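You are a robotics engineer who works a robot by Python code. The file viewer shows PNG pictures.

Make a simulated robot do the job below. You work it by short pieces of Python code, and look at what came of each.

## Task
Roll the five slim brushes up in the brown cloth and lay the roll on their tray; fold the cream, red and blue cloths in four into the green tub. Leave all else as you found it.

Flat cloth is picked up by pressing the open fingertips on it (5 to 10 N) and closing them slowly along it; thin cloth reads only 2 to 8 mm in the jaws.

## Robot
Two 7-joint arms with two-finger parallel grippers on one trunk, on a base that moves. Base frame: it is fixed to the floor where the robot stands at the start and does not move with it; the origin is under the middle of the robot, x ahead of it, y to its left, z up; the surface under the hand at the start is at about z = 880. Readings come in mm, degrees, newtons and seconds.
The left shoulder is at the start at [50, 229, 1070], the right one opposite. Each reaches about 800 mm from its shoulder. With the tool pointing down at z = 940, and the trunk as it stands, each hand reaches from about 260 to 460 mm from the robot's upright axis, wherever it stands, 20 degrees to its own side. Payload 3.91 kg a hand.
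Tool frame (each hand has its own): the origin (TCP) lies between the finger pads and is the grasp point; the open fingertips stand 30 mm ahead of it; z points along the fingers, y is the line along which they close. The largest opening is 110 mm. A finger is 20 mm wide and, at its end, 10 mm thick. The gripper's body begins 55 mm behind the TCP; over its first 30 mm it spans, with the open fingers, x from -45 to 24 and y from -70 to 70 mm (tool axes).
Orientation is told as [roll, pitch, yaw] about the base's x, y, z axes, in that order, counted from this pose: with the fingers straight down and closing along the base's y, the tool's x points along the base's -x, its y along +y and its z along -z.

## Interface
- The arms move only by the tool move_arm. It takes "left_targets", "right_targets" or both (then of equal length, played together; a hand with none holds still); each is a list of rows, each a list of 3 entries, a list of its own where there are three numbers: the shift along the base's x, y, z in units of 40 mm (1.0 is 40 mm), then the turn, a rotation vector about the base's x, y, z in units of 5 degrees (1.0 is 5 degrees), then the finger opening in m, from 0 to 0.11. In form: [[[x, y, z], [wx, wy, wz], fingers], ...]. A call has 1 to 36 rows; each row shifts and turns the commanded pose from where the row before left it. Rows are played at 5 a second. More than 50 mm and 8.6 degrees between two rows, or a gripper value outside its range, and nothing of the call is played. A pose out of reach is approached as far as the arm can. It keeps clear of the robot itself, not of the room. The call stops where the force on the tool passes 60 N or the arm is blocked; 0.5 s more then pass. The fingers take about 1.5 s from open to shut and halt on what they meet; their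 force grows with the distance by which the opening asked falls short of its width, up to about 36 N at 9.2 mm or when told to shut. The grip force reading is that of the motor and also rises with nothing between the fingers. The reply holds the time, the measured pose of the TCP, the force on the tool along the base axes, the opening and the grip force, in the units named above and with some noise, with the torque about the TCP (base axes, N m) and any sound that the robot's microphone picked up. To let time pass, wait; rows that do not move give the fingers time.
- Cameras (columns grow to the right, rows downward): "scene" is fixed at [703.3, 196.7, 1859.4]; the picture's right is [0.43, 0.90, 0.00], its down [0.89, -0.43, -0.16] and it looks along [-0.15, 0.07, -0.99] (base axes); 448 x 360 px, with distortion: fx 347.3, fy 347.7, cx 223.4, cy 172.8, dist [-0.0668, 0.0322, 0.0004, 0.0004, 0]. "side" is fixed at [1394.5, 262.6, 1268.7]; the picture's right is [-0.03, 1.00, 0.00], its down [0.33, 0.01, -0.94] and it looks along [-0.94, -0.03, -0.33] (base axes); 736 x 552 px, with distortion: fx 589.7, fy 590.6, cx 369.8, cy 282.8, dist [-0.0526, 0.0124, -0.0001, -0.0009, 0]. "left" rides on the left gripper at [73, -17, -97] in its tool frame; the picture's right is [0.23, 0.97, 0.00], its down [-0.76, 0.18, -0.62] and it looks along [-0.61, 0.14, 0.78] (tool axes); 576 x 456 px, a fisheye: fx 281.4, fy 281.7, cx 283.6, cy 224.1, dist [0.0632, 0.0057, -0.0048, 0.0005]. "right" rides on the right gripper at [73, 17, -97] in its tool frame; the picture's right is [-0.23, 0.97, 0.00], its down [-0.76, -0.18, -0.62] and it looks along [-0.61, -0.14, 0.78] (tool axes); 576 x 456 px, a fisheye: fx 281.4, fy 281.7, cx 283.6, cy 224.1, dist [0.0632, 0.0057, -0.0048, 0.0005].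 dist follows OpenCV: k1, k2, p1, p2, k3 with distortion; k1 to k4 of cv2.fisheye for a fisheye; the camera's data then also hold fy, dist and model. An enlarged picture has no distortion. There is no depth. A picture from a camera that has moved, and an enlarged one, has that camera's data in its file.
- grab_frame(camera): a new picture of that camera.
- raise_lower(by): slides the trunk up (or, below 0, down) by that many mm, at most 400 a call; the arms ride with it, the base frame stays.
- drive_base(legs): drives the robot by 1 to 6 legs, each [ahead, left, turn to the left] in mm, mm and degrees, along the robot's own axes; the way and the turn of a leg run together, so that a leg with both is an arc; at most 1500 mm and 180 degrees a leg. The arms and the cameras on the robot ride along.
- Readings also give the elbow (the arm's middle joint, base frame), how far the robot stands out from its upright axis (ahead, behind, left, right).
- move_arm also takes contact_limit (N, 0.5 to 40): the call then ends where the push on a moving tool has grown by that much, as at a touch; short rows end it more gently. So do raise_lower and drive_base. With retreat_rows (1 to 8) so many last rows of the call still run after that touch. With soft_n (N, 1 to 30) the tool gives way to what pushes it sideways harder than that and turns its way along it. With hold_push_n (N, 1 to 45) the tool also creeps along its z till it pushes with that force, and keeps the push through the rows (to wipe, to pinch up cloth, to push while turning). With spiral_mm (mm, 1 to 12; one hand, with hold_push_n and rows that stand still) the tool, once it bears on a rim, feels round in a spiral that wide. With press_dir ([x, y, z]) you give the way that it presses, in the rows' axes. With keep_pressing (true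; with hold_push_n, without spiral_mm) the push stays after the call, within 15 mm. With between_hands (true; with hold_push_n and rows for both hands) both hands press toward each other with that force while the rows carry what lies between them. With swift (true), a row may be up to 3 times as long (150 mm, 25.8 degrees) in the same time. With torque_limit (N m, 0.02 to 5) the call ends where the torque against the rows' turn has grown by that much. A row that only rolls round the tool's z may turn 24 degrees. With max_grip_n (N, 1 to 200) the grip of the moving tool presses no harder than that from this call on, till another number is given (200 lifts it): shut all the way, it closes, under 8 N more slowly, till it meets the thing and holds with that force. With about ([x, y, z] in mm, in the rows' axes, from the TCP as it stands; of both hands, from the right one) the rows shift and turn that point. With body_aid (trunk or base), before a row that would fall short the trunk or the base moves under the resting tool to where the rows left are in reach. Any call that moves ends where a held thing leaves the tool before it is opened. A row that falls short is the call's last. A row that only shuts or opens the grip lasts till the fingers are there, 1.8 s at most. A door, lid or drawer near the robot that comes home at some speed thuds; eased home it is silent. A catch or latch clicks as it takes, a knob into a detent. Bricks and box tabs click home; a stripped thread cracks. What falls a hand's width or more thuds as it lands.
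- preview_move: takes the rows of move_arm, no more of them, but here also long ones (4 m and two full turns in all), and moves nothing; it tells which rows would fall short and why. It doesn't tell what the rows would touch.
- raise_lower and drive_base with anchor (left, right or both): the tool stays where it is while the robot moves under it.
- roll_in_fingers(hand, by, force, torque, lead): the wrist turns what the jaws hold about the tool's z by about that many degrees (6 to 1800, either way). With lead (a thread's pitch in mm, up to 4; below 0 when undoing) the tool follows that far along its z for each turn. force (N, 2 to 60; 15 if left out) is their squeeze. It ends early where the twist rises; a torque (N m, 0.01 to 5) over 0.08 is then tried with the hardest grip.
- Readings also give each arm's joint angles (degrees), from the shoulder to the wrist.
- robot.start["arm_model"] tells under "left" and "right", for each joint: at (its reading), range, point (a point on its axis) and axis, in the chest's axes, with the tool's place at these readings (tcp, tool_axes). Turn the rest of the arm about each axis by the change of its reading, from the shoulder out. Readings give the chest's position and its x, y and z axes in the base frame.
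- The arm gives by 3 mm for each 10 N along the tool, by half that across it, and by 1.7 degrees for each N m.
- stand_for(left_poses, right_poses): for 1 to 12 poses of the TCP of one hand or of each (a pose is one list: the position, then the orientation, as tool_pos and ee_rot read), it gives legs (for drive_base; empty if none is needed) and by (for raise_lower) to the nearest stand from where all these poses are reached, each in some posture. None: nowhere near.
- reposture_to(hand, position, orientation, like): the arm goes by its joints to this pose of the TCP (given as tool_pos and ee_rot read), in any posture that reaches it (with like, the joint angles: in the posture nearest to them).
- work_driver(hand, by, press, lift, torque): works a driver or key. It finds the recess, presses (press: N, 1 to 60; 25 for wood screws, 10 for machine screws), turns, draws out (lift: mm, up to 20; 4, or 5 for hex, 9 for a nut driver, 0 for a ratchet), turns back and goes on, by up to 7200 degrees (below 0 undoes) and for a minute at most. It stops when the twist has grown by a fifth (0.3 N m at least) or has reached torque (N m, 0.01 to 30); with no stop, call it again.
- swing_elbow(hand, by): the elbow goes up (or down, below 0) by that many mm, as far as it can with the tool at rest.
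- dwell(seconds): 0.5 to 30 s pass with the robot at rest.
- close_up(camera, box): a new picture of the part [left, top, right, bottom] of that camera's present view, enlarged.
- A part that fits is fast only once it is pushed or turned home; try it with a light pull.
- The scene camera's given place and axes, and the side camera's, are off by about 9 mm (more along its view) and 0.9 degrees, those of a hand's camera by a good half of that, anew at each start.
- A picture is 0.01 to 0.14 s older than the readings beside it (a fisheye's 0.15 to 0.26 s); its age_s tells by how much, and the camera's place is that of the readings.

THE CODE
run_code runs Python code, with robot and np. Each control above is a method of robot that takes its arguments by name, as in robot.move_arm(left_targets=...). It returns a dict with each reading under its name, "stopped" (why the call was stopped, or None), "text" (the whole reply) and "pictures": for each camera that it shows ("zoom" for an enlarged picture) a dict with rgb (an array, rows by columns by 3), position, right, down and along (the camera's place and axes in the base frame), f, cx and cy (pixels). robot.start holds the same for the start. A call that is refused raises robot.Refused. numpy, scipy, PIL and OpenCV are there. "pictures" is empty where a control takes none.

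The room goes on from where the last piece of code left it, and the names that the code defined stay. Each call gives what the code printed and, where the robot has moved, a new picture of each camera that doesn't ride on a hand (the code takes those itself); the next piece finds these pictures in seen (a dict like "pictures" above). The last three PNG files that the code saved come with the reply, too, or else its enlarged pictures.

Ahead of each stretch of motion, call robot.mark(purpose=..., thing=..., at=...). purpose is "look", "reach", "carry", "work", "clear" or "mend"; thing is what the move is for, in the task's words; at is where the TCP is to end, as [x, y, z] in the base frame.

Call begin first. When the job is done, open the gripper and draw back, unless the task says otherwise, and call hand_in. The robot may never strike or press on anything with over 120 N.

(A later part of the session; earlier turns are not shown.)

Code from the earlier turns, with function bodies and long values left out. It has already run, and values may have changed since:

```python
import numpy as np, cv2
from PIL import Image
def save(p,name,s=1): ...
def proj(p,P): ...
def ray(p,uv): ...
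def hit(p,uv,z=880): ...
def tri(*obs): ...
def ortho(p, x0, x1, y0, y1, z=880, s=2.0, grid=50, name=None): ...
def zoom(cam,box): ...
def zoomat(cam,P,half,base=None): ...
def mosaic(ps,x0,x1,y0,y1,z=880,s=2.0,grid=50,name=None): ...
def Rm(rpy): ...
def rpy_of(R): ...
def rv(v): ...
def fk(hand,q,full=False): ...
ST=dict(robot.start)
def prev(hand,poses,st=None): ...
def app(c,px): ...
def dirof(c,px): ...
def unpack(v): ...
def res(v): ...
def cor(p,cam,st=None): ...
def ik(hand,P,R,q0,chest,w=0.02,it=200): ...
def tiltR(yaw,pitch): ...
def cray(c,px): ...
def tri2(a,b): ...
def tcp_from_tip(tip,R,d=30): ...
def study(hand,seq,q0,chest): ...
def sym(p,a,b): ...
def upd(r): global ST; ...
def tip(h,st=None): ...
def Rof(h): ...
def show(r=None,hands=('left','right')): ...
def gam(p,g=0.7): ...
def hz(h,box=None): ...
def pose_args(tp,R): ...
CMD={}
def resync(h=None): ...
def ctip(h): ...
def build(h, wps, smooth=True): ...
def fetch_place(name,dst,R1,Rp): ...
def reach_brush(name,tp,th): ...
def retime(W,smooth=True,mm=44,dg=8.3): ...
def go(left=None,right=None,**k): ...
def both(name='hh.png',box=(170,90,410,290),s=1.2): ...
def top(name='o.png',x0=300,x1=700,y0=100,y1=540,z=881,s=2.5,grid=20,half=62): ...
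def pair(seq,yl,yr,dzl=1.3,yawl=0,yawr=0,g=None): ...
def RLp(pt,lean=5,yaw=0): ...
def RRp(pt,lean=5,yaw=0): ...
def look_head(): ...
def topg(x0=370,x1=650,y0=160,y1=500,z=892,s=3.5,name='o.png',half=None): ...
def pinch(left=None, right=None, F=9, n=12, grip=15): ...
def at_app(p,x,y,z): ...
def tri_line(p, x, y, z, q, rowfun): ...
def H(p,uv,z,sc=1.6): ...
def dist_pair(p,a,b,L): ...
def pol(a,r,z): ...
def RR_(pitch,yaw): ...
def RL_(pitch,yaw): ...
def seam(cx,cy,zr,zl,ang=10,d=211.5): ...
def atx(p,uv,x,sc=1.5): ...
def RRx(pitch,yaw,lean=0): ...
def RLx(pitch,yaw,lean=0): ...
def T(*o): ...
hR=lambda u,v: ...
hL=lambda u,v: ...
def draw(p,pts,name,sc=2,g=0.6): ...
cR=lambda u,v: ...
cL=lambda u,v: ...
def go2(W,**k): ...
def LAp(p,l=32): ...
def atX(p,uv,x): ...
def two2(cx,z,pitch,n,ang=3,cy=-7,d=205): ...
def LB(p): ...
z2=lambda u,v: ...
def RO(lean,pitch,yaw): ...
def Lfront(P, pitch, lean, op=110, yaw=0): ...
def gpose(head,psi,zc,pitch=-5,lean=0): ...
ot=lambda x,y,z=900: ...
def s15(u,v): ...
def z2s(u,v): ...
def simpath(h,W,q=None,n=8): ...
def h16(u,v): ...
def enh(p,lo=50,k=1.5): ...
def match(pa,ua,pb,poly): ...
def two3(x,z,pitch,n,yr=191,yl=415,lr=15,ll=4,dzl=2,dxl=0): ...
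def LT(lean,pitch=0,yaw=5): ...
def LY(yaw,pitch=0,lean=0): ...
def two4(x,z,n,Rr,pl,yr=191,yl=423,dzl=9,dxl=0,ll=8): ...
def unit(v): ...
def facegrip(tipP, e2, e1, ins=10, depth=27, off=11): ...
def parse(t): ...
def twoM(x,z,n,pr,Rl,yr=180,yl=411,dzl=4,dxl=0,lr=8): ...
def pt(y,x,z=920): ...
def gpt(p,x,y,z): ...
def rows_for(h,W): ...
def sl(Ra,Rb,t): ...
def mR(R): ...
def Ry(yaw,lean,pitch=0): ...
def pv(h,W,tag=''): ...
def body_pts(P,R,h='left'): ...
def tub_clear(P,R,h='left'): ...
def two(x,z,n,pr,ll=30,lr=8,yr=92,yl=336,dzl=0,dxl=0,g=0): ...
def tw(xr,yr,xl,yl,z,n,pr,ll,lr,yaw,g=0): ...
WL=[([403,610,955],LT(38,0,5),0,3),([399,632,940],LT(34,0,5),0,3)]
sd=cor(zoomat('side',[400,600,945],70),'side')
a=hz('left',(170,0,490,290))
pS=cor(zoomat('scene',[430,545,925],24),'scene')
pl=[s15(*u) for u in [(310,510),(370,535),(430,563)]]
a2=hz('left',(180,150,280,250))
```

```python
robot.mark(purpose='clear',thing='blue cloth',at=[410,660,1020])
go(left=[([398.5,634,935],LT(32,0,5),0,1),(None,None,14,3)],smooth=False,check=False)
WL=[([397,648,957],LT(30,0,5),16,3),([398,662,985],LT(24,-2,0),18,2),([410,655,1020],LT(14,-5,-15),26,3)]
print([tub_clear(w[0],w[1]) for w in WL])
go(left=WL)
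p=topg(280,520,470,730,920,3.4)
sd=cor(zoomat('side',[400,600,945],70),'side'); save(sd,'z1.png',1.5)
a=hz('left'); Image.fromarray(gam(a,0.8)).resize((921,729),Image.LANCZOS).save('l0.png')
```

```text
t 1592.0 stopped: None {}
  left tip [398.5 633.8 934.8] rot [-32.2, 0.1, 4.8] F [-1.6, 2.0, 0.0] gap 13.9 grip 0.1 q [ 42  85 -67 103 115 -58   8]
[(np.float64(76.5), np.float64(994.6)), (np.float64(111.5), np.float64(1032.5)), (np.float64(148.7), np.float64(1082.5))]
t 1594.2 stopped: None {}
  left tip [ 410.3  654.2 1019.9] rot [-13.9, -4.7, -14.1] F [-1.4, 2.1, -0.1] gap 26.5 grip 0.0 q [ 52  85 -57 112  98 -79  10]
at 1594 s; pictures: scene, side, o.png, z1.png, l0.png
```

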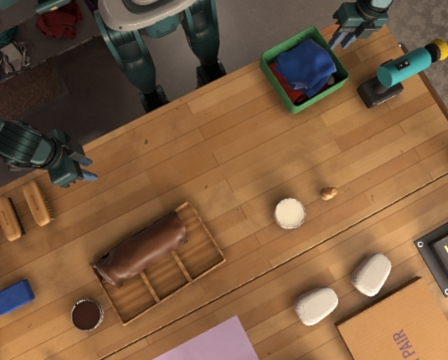

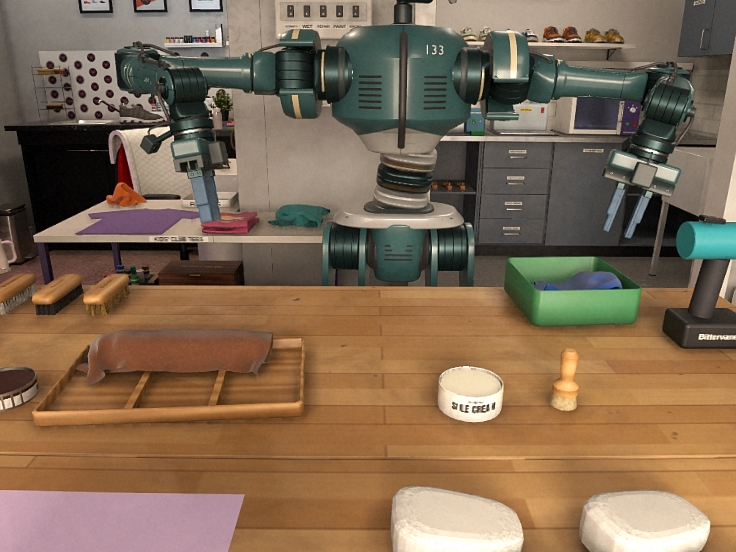

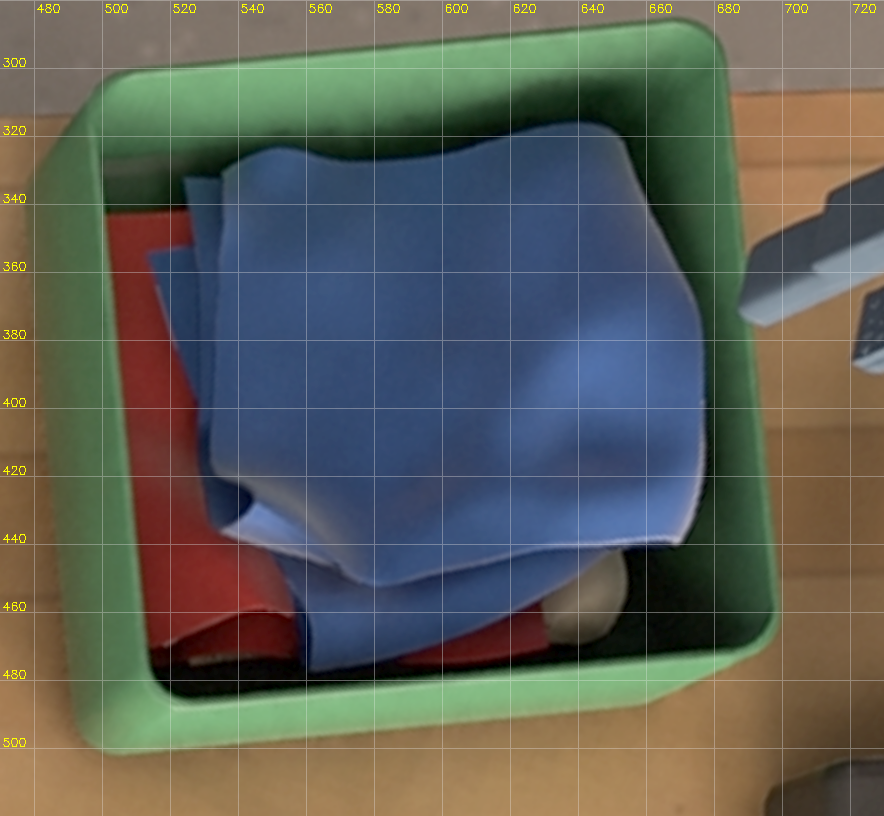

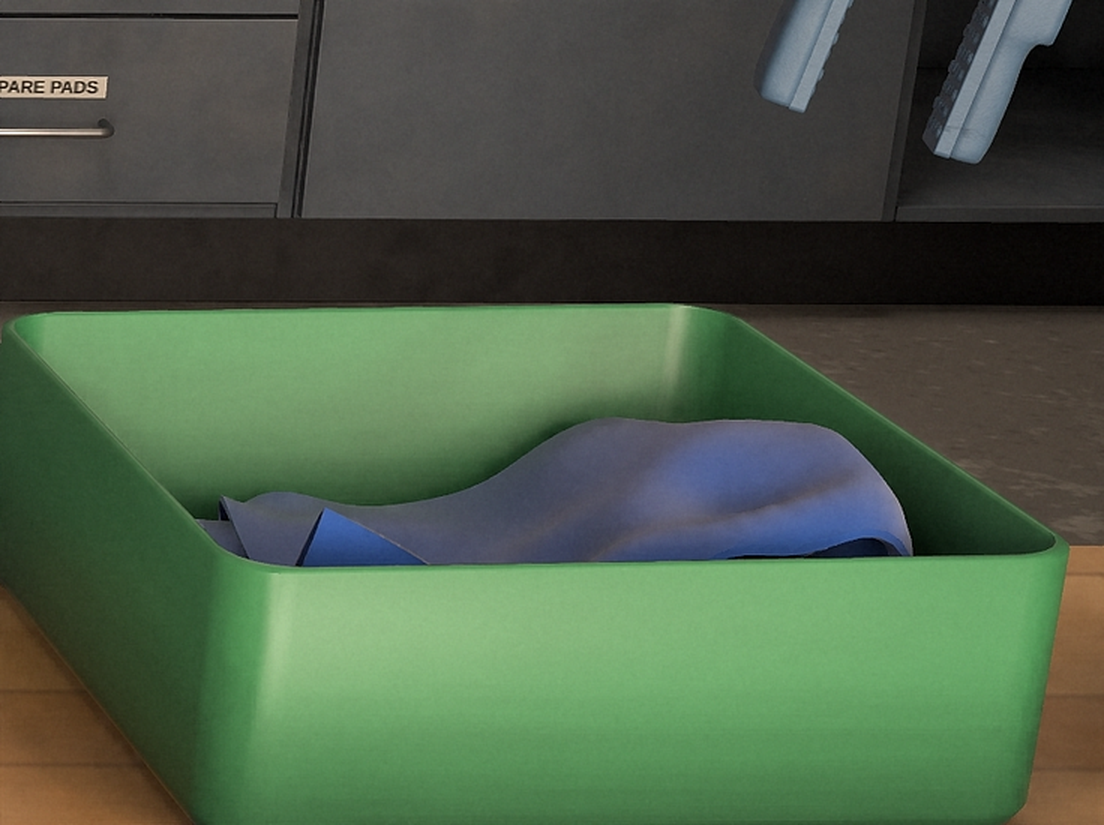

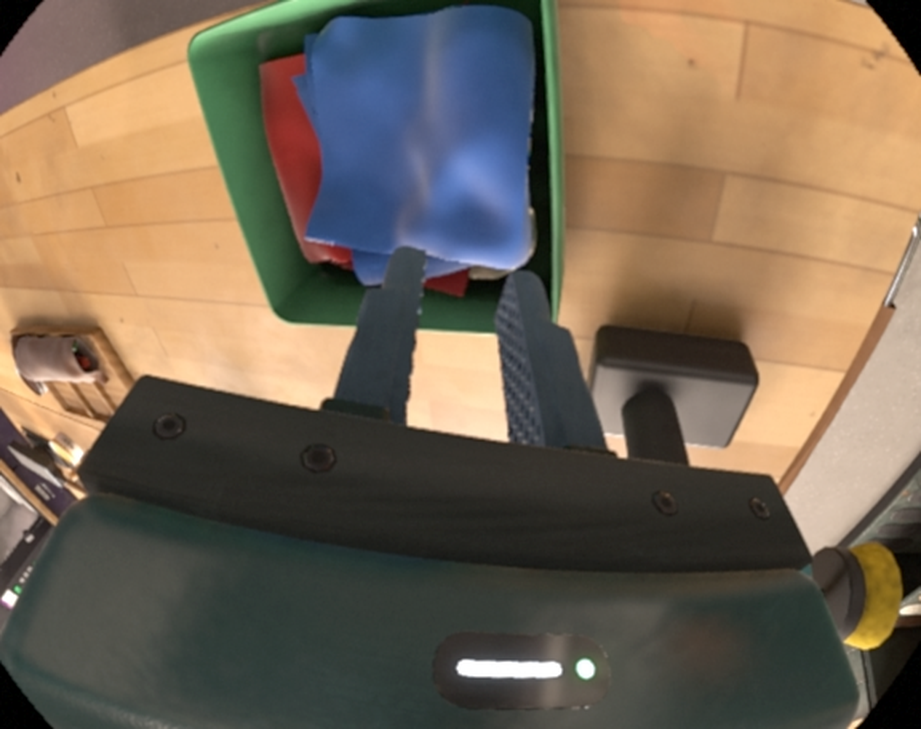

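```python
pS=cor(zoomat('scene',[430,545,925],24),'scene')
print('corner',T((a,h16(307,238)),(sd,s15(324,509))))
Rg=RLx(-10,-22,0)
WL=[([422,600,1005],RR_(-5,-62),34,7),([429,546,962],Rg,34,7)]
simpath('left',[(w[0],w[1]) for w in WL]+[([434,545,921],Rg),([459,555,923],RLx(6,-4,0))])
print(tub_clear([434,545,921],Rg),tub_clear([459,555,921],RLx(6,-4,0)))
robot.mark(purpose='mend',thing='blue cloth',at=[429,547,951])
go(left=WL)
a=hz('left',(170,60,410,290)); Image.fromarray(gam(a,0.7)).resize((int(a['rgb'].shape[1]*1.6),int(a['rgb'].shape[0]*1.6)),Image.LANCZOS).save('l0.png')
sd=cor(zoomat('side',[430,560,945],45),'side'); save(sd,'z1.png',1.5)
```

```text
corner (array([436.9, 538.4, 937.2]), [1.1, 1.1])
[ 422  600 1005] [ 66.  74. -72. 119.  83. -84. -18.] 0.0 0.0 elbow [ 183.  810. 1236.]
[429 546 962] [ 64.  68. -79. 124.  68. -76. -55.] 0.0 0.0 elbow [ 211.  796. 1215.]
[434 545 921] [ 56.  65. -77. 119.  63. -73. -56.] 0.0 0.0 elbow [ 213.  789. 1191.]
[459 555 923] [ 69.  54. -86. 101.  79. -84. -47.] 0.0 0.0 elbow [ 270.  758. 1202.]
(np.float64(46.2), np.float64(992.2)) (np.float64(55.8), np.float64(998.0))
t 1597.6 stopped: None {}
  left tip [428.5 545.3 961.1] rot [10.1, 0.4, -111.9] F [-0.7, 1.7, -0.2] gap 32.5 grip 0.0 q [ 54  66 -68 124  66 -80 -56]
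at 1598 s; pictures: scene, side, l0.png, z1.png
```

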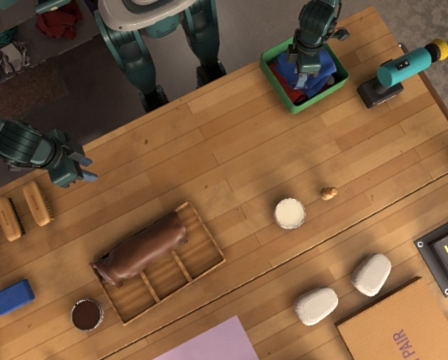

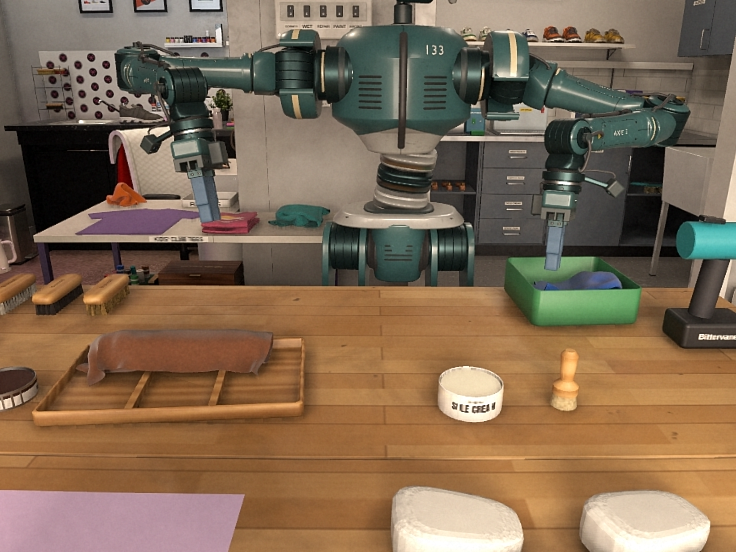

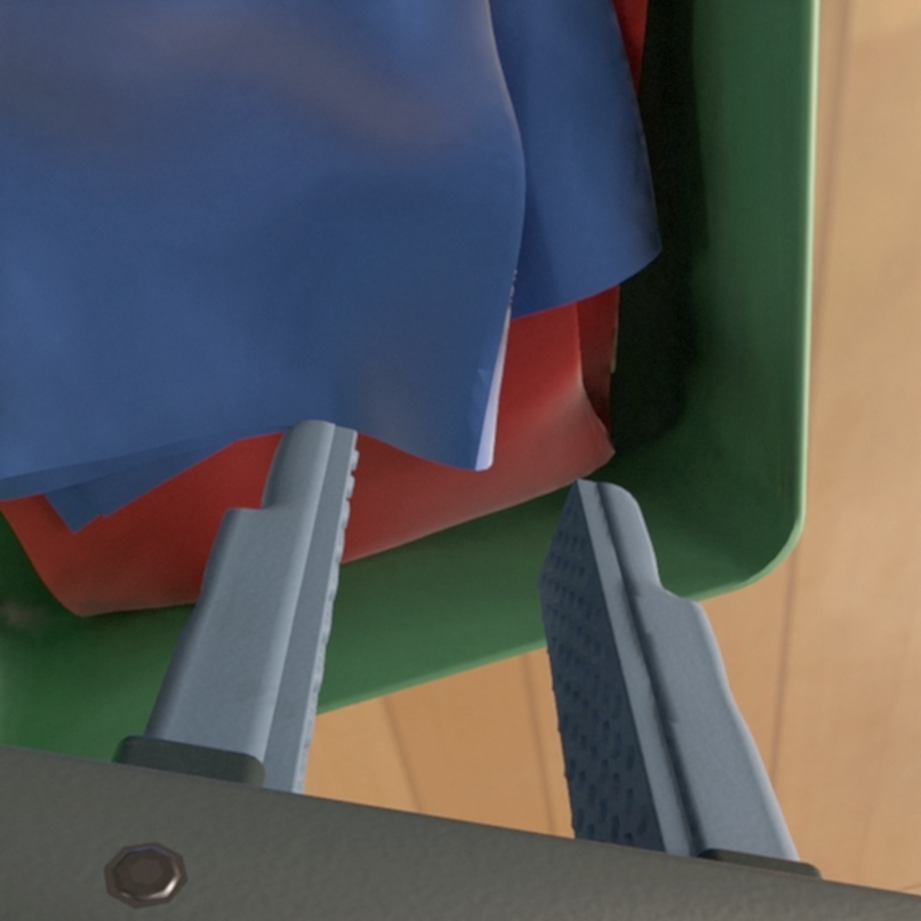

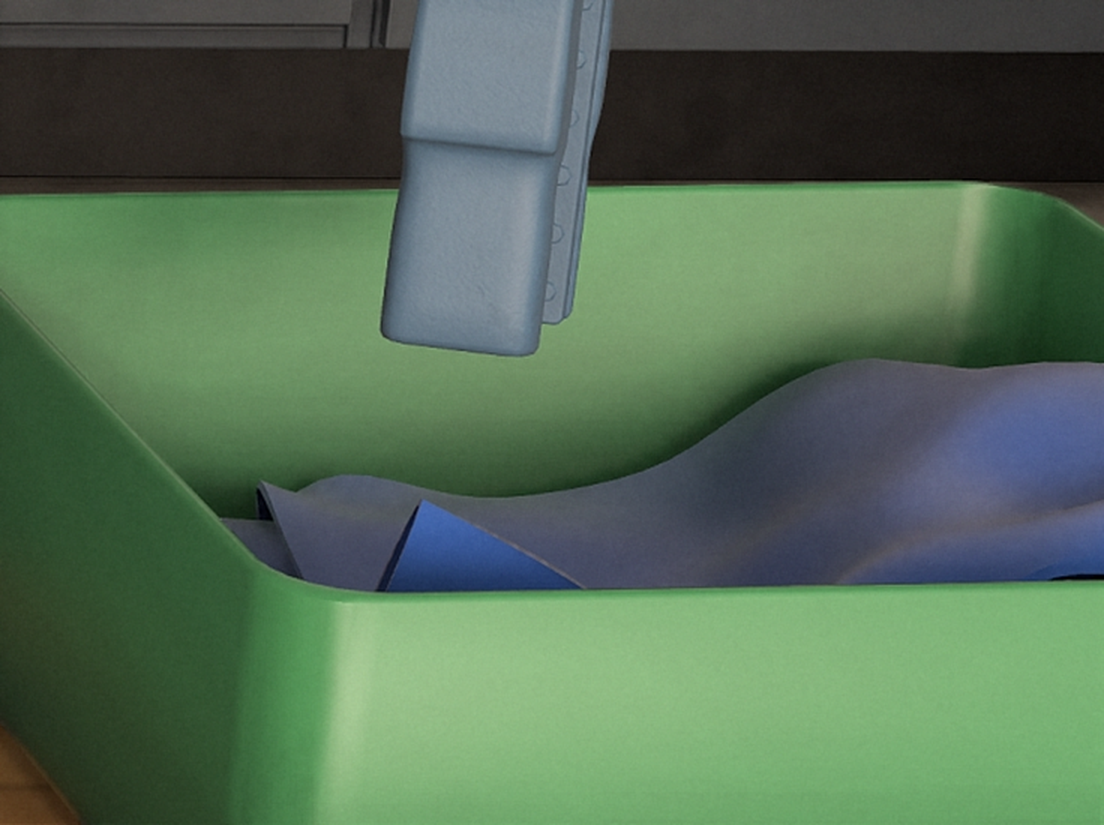

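```python
Image.fromarray(gam(pS,0.6)).resize((896,720),Image.LANCZOS).save('o.png')
print('corner',T((a,h16(478,468)),(sd,s15(422,500))))
print('lower far corner',np.round(hit(a,h16(660,250),905),1), 'scene',np.array(gpt(pS,*hit(a,h16(660,250),905)))*2)
print('lower near corner',np.round(hit(a,h16(75,532),905),1))
for z_ in (900,905,910,915,920):
    X=hit(a,h16(350,430),z_); Y=hit(a,h16(660,250),z_); Z=hit(a,h16(580,390),z_)
    print(z_,np.round(X),np.round(np.array(gpt(pS,*X))*2),np.round(Y),np.round(np.array(gpt(pS,*Y))*2),np.round(Z),np.round(np.array(gpt(pS,*Z))*2))
```

```text
corner (array([436.5, 537.3, 938.2]), [0.3, 0.3])
lower far corner [482.3 555.8 905. ] scene [709.4 604.9]
lower near corner [352.8 524.1 905. ]
900 [415. 531. 900.] [364. 316.] [484. 554. 900.] [697. 631.] [466. 528. 900.] [497. 601.]
905 [415. 533. 905.] [384. 297.] [482. 556. 905.] [709. 605.] [465. 530. 905.] [514. 575.]
910 [415. 536. 910.] [404. 277.] [480. 558. 910.] [722. 578.] [464. 533. 910.] [531. 550.]
915 [415. 538. 915.] [425. 258.] [479. 560. 915.] [735. 551.] [462. 536. 915.] [548. 523.]
920 [415. 541. 920.] [445. 238.] [477. 561. 920.] [748. 524.] [461. 538. 920.] [566. 497.]
at 1598 s; pictures: o.png
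```

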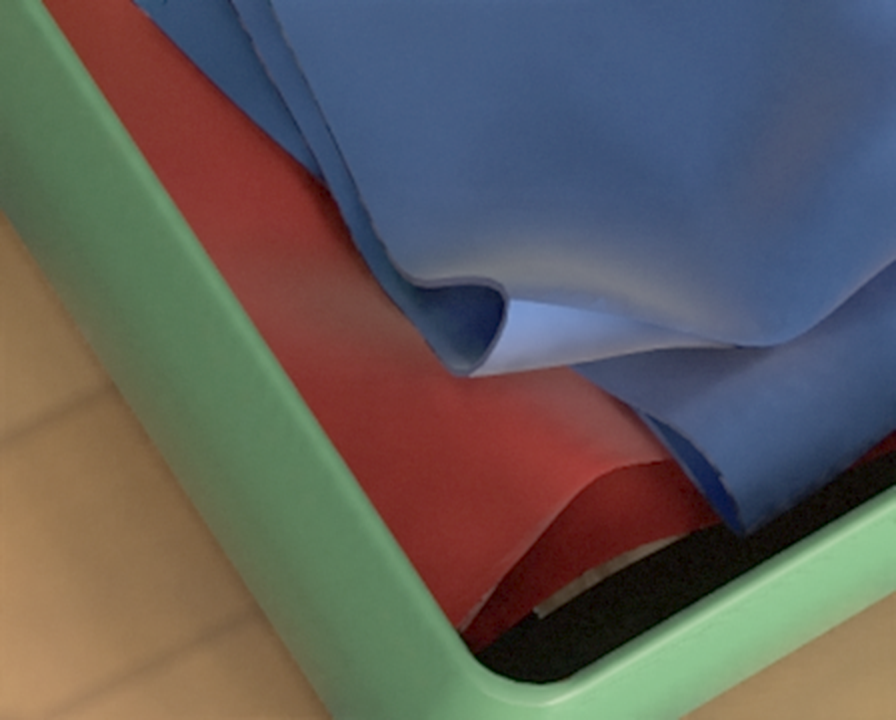

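```python
resync('left'); CMD['left'][2]=32
go(left=[([436,545,920],Rg,32,4),(None,None,0,5)],check=False)
a=hz('left',(170,60,410,290)); Image.fromarray(gam(a,0.7)).resize((int(a['rgb'].shape[1]*1.6),int(a['rgb'].shape[0]*1.6)),Image.LANCZOS).save('z1.png')
if ST['left_finger_gap']>2.2 and ST['left_finger_gap']<3.3:
    robot.mark(purpose='mend',thing='blue cloth',at=[464,555,956])
    go(left=[([447,549,928],RLx(-3,-12,0),0,2),([463,555,926],RLx(7,0,0),0,3)],contact_limit=6)
a=hz('left'); Image.fromarray(gam(a,0.8)).resize((921,729),Image.LANCZOS).save('l0.png')
p=topg(280,520,470,730,920,3.4)
```

```text
t 1605.3 stopped: None {}
  left tip [436.2 545.6 920.3] rot [9.9, -0.1, -111.8] F [-1.0, 2.1, 0.2] gap 2.7 grip 16.3 q [ 52  64 -73 119  63 -74 -57]
t 1607.4 stopped: None {}
  left tip [463.4 555.3 926.6] rot [-7.2, -0.3, -90.1] F [-1.3, 2.1, 0.0] gap 2.7 grip 16.3 q [ 58  53 -71  99  76 -92 -46]
at 1607 s; pictures: scene, side, z1.png, l0.png, o.png
```

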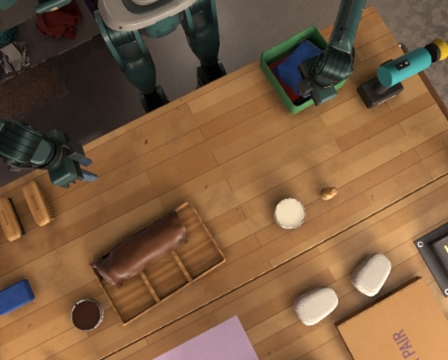

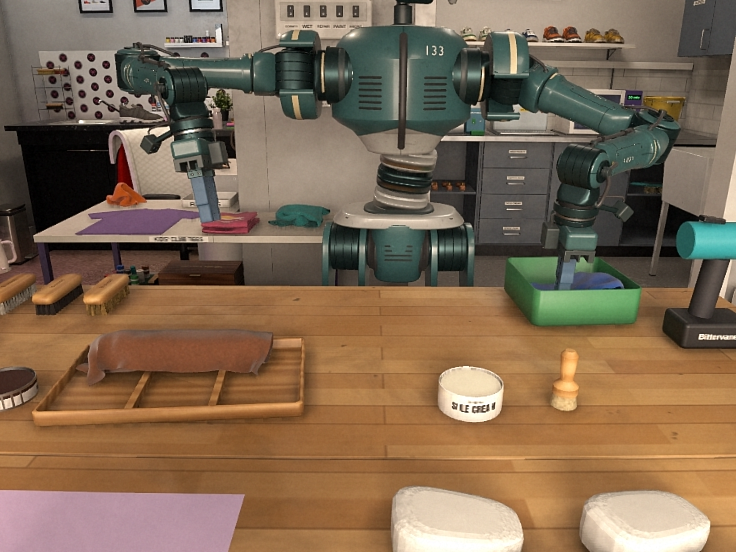

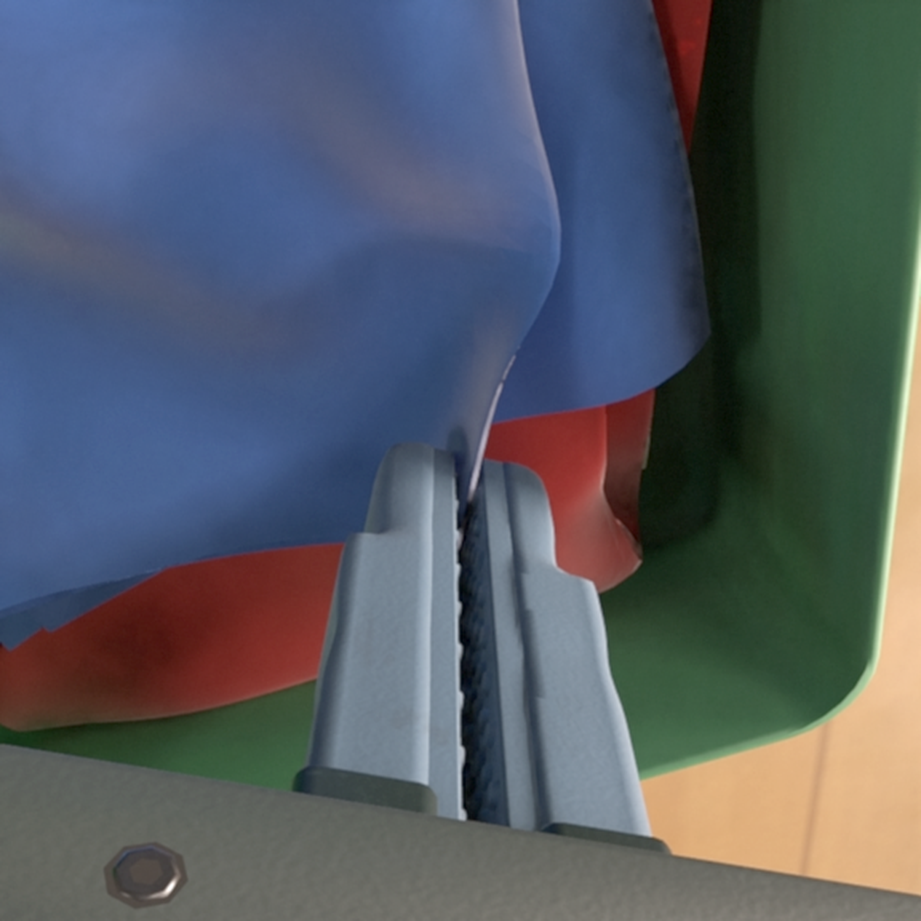

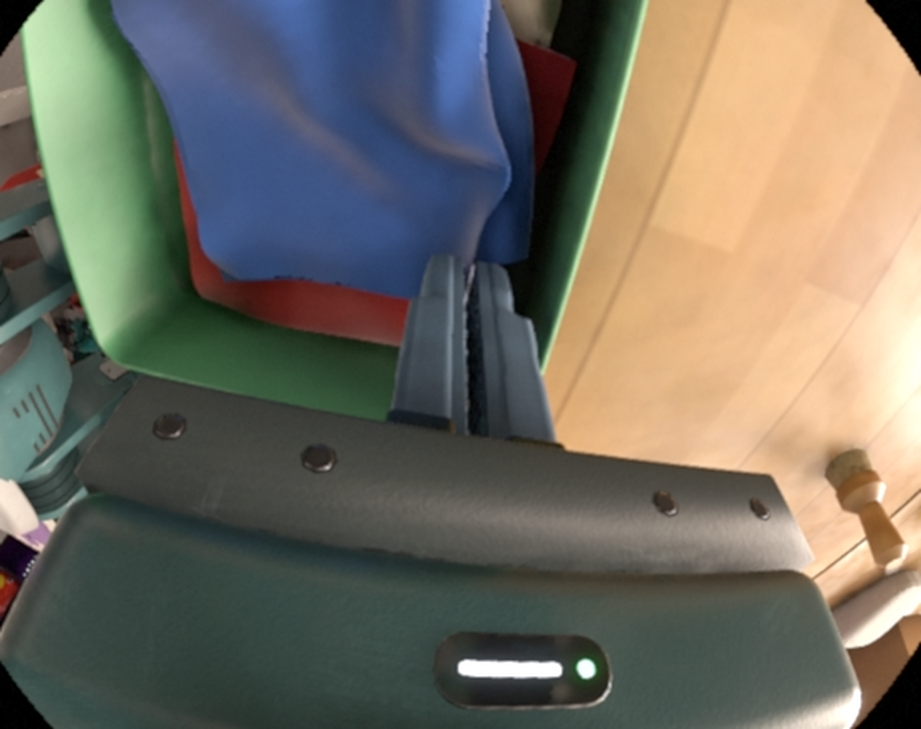

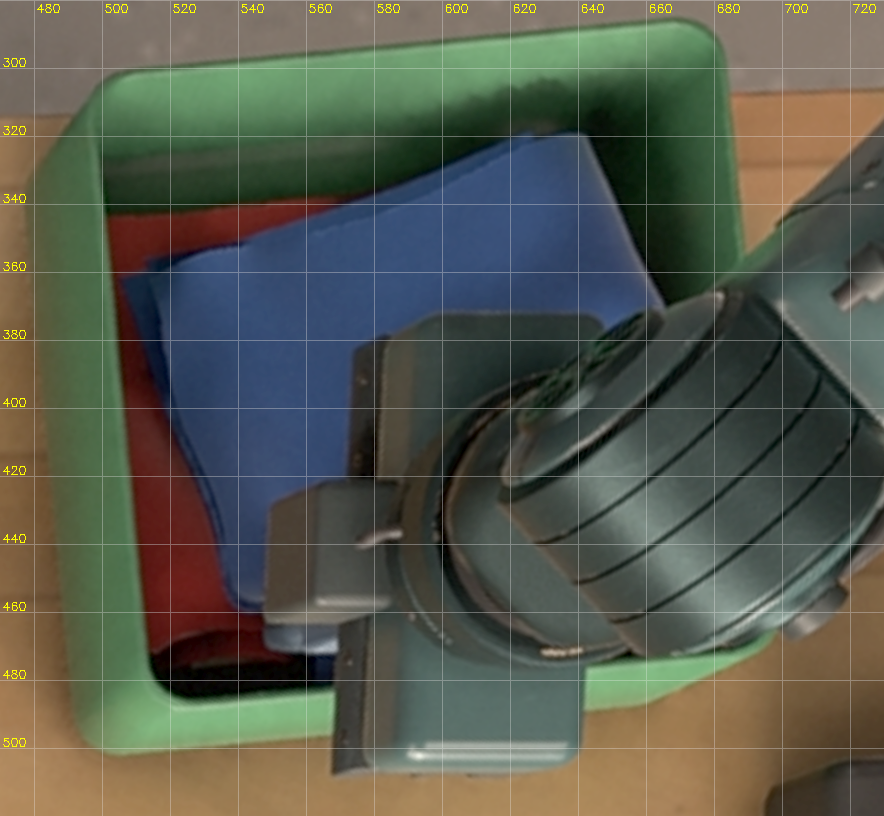

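```python
robot.mark(purpose='clear',thing='blue cloth',at=[445,400,1110])
go(left=[(None,None,13,3)],smooth=False,check=False)
go(left=[([465,555,960],RLx(6,0,0),14,3),([460,520,1030],RLx(0,0,4),30,3),([445,400,1080],RLx(-8,0,8),40,5)])
p=topg(280,520,470,730,920,3.4)
sd=cor(zoomat('side',[400,600,945],70),'side'); save(sd,'z1.png',1.5)
pS=cor(zoomat('scene',[400,590,920],50),'scene'); Image.fromarray(gam(pS,0.6)).resize((896,720),Image.LANCZOS).save('l0.png')
```

```text
t 1608.2 stopped: None {}
  left tip [463.3 555.3 926.9] rot [-7.2, -0.3, -90.2] F [-1.2, 2.0, 0.0] gap 13.4 grip 0.0 q [ 58  53 -71  99  76 -92 -46]
t 1610.9 stopped: None {}
  left tip [ 445.2  400.1 1080.7] rot [7.8, -7.9, -91.2] F [-1.3, 2.0, 0.2] gap 38.2 grip 0.0 q [ 71  40 -64 120  79 -99 -16]
at 1611 s; pictures: scene, side, o.png, z1.png, l0.png
```

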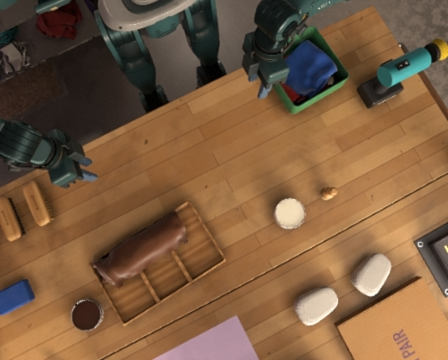

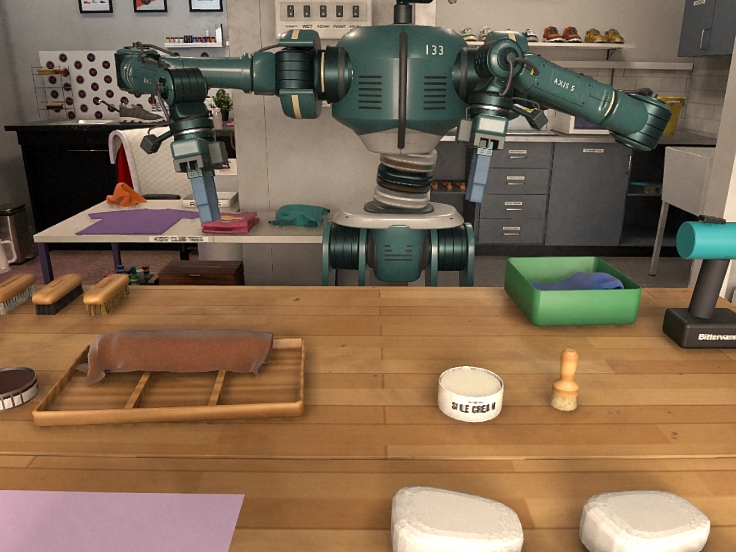

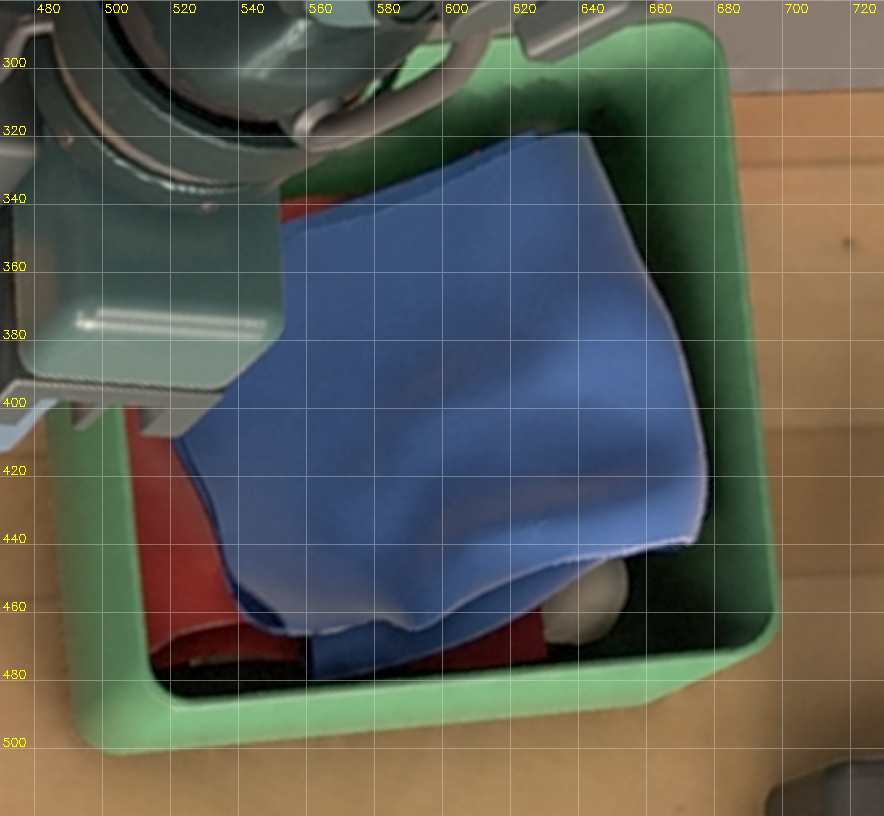

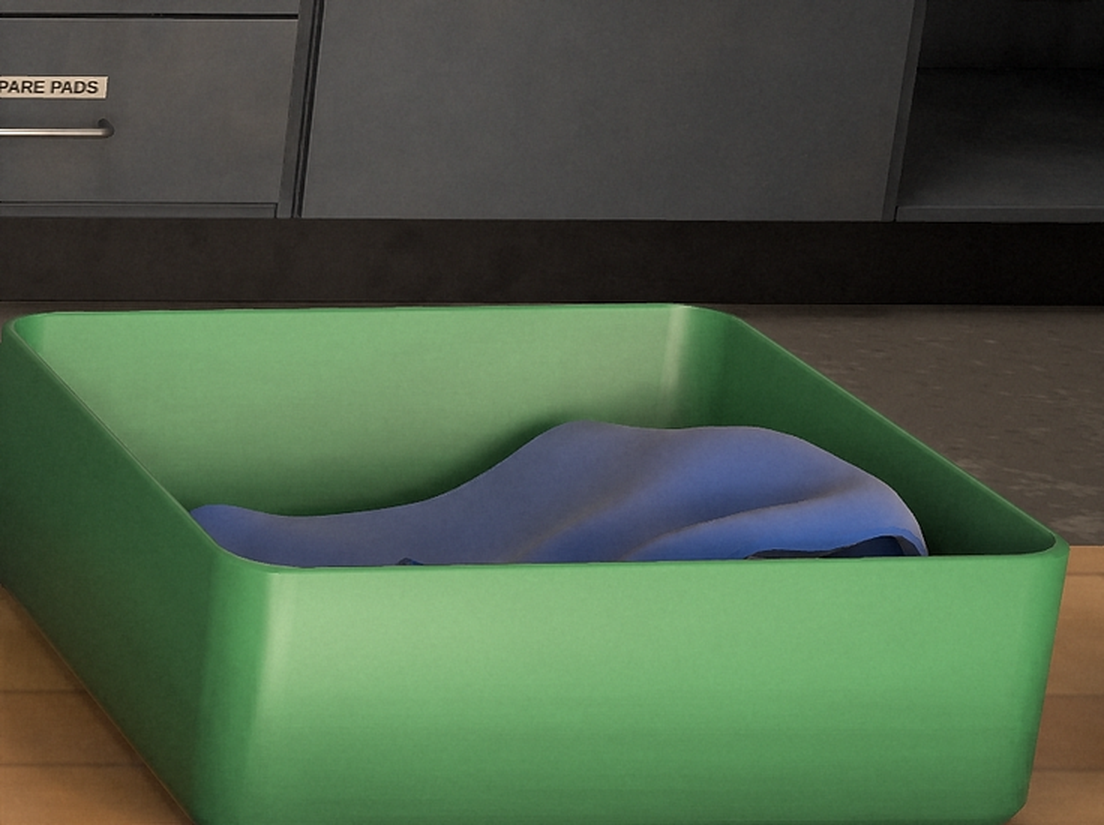

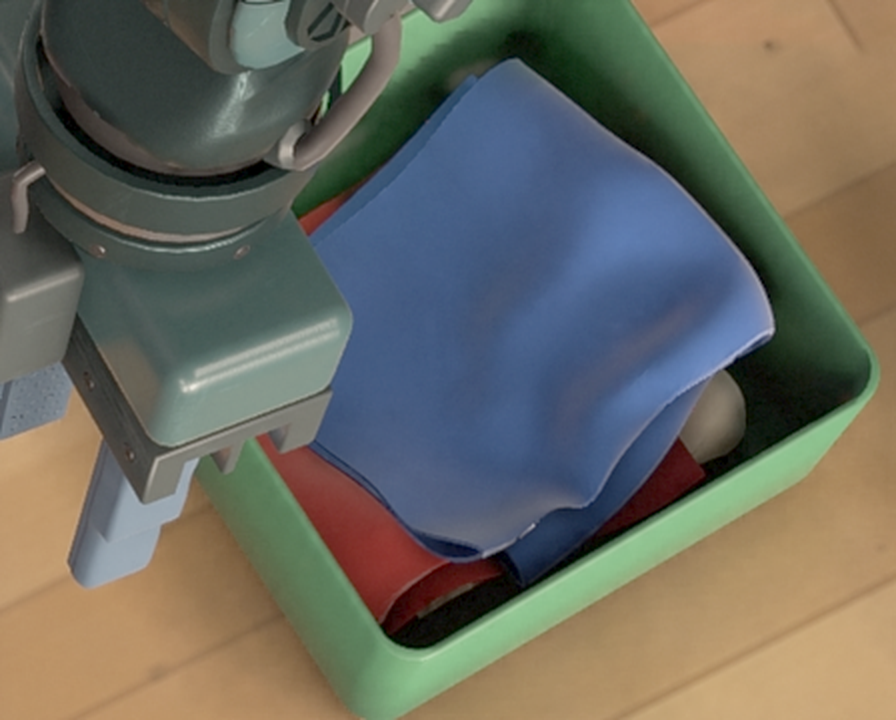

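```python
now=robot.grab_frame(camera='scene')['pictures']['scene']; st=robot.start['pictures']['scene']
Image.fromarray(np.hstack([np.asarray(st['rgb']),np.asarray(now['rgb'])]).astype(np.uint8)).resize((1792,720),Image.LANCZOS).save('o.png')
pR=cor(zoomat('scene',[660,-25,905],72),'scene'); save(pR,'l0.png',2)
sR=cor(zoomat('side',[660,-25,905],150),'side'); save(sR,'z1.png',1.5)
print('top of blue',match(sd,s15(740,427),pS,[z2s(*u) for u in [(520,300),(600,250),(680,220)]]))
print(ST['left_finger_gap'], ST['right_finger_gap'], tip('left'), tip('right'))
```

```text
top of blue (array([401.5, 638.8, 946.7]), 0.0, array([517., 186.]))
38.2 30.3 [ 445.2  400.1 1080.7] [ 443.8  -29.6 1039.6]
at 1611 s; pictures: o.png, l0.png, z1.png
```

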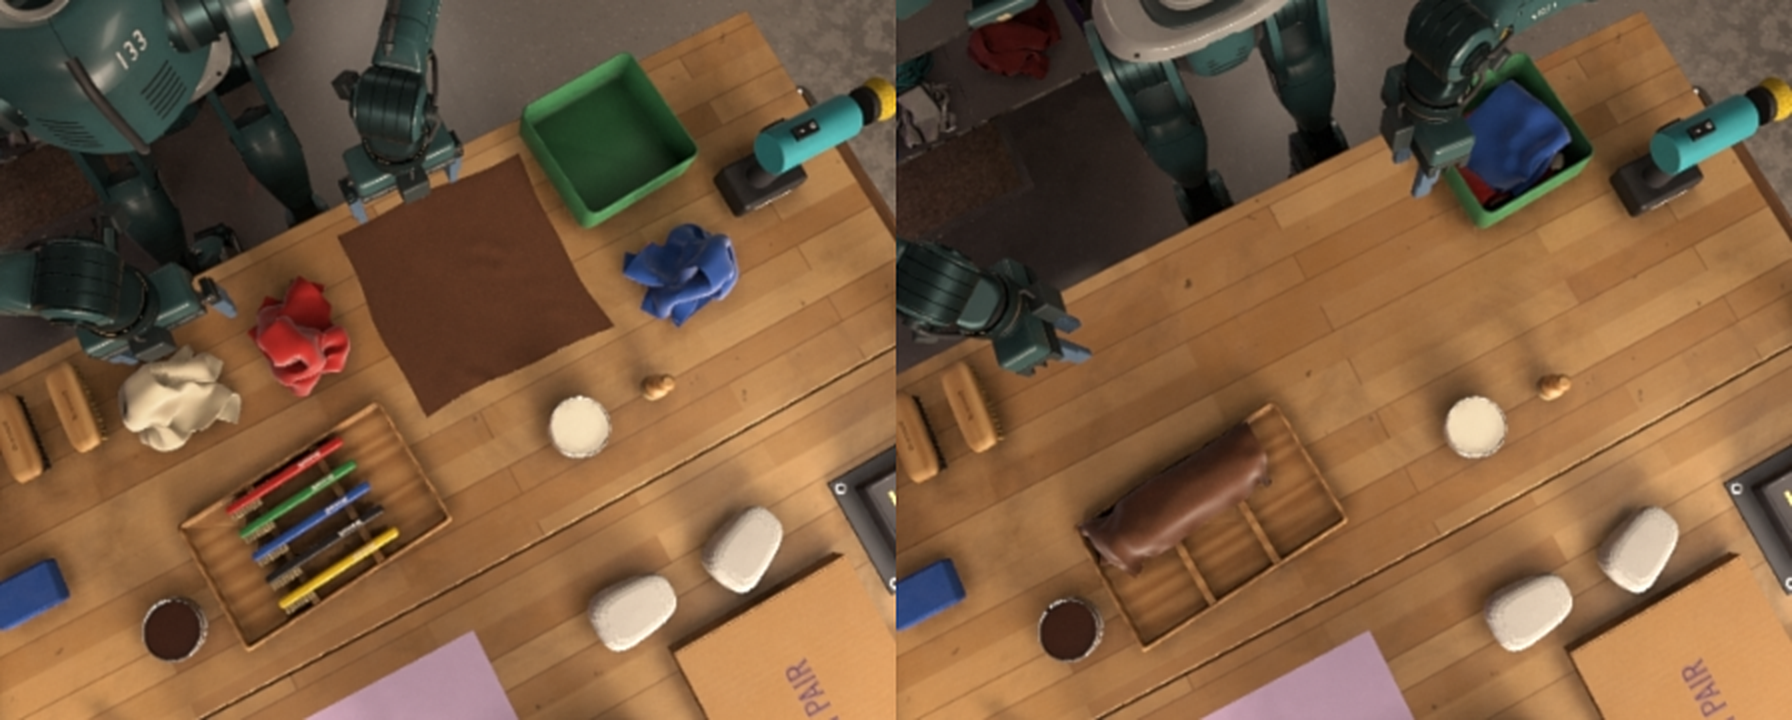

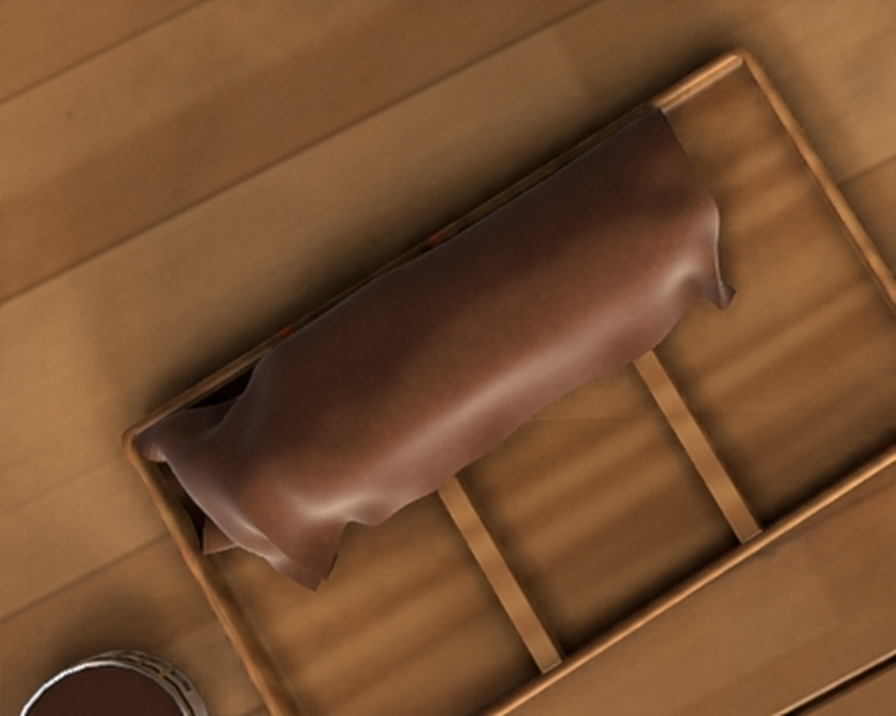

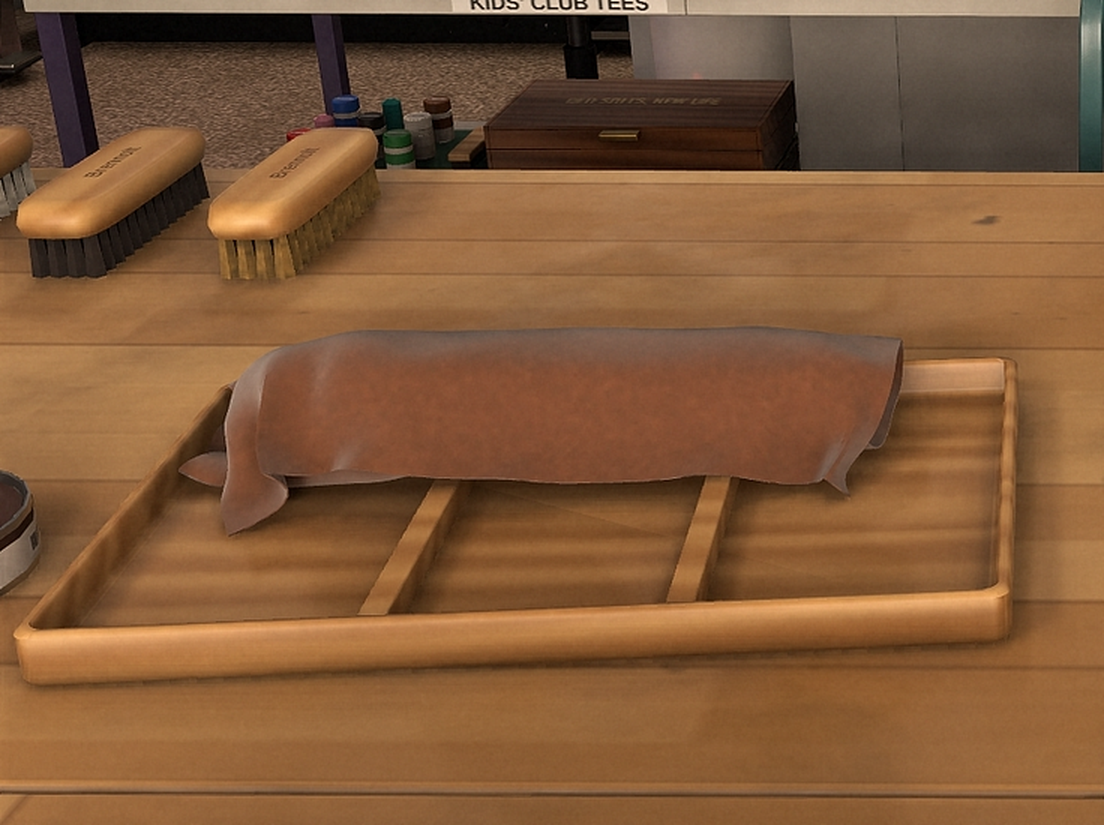

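Request:
hand_in()

```text
Handed in.
```

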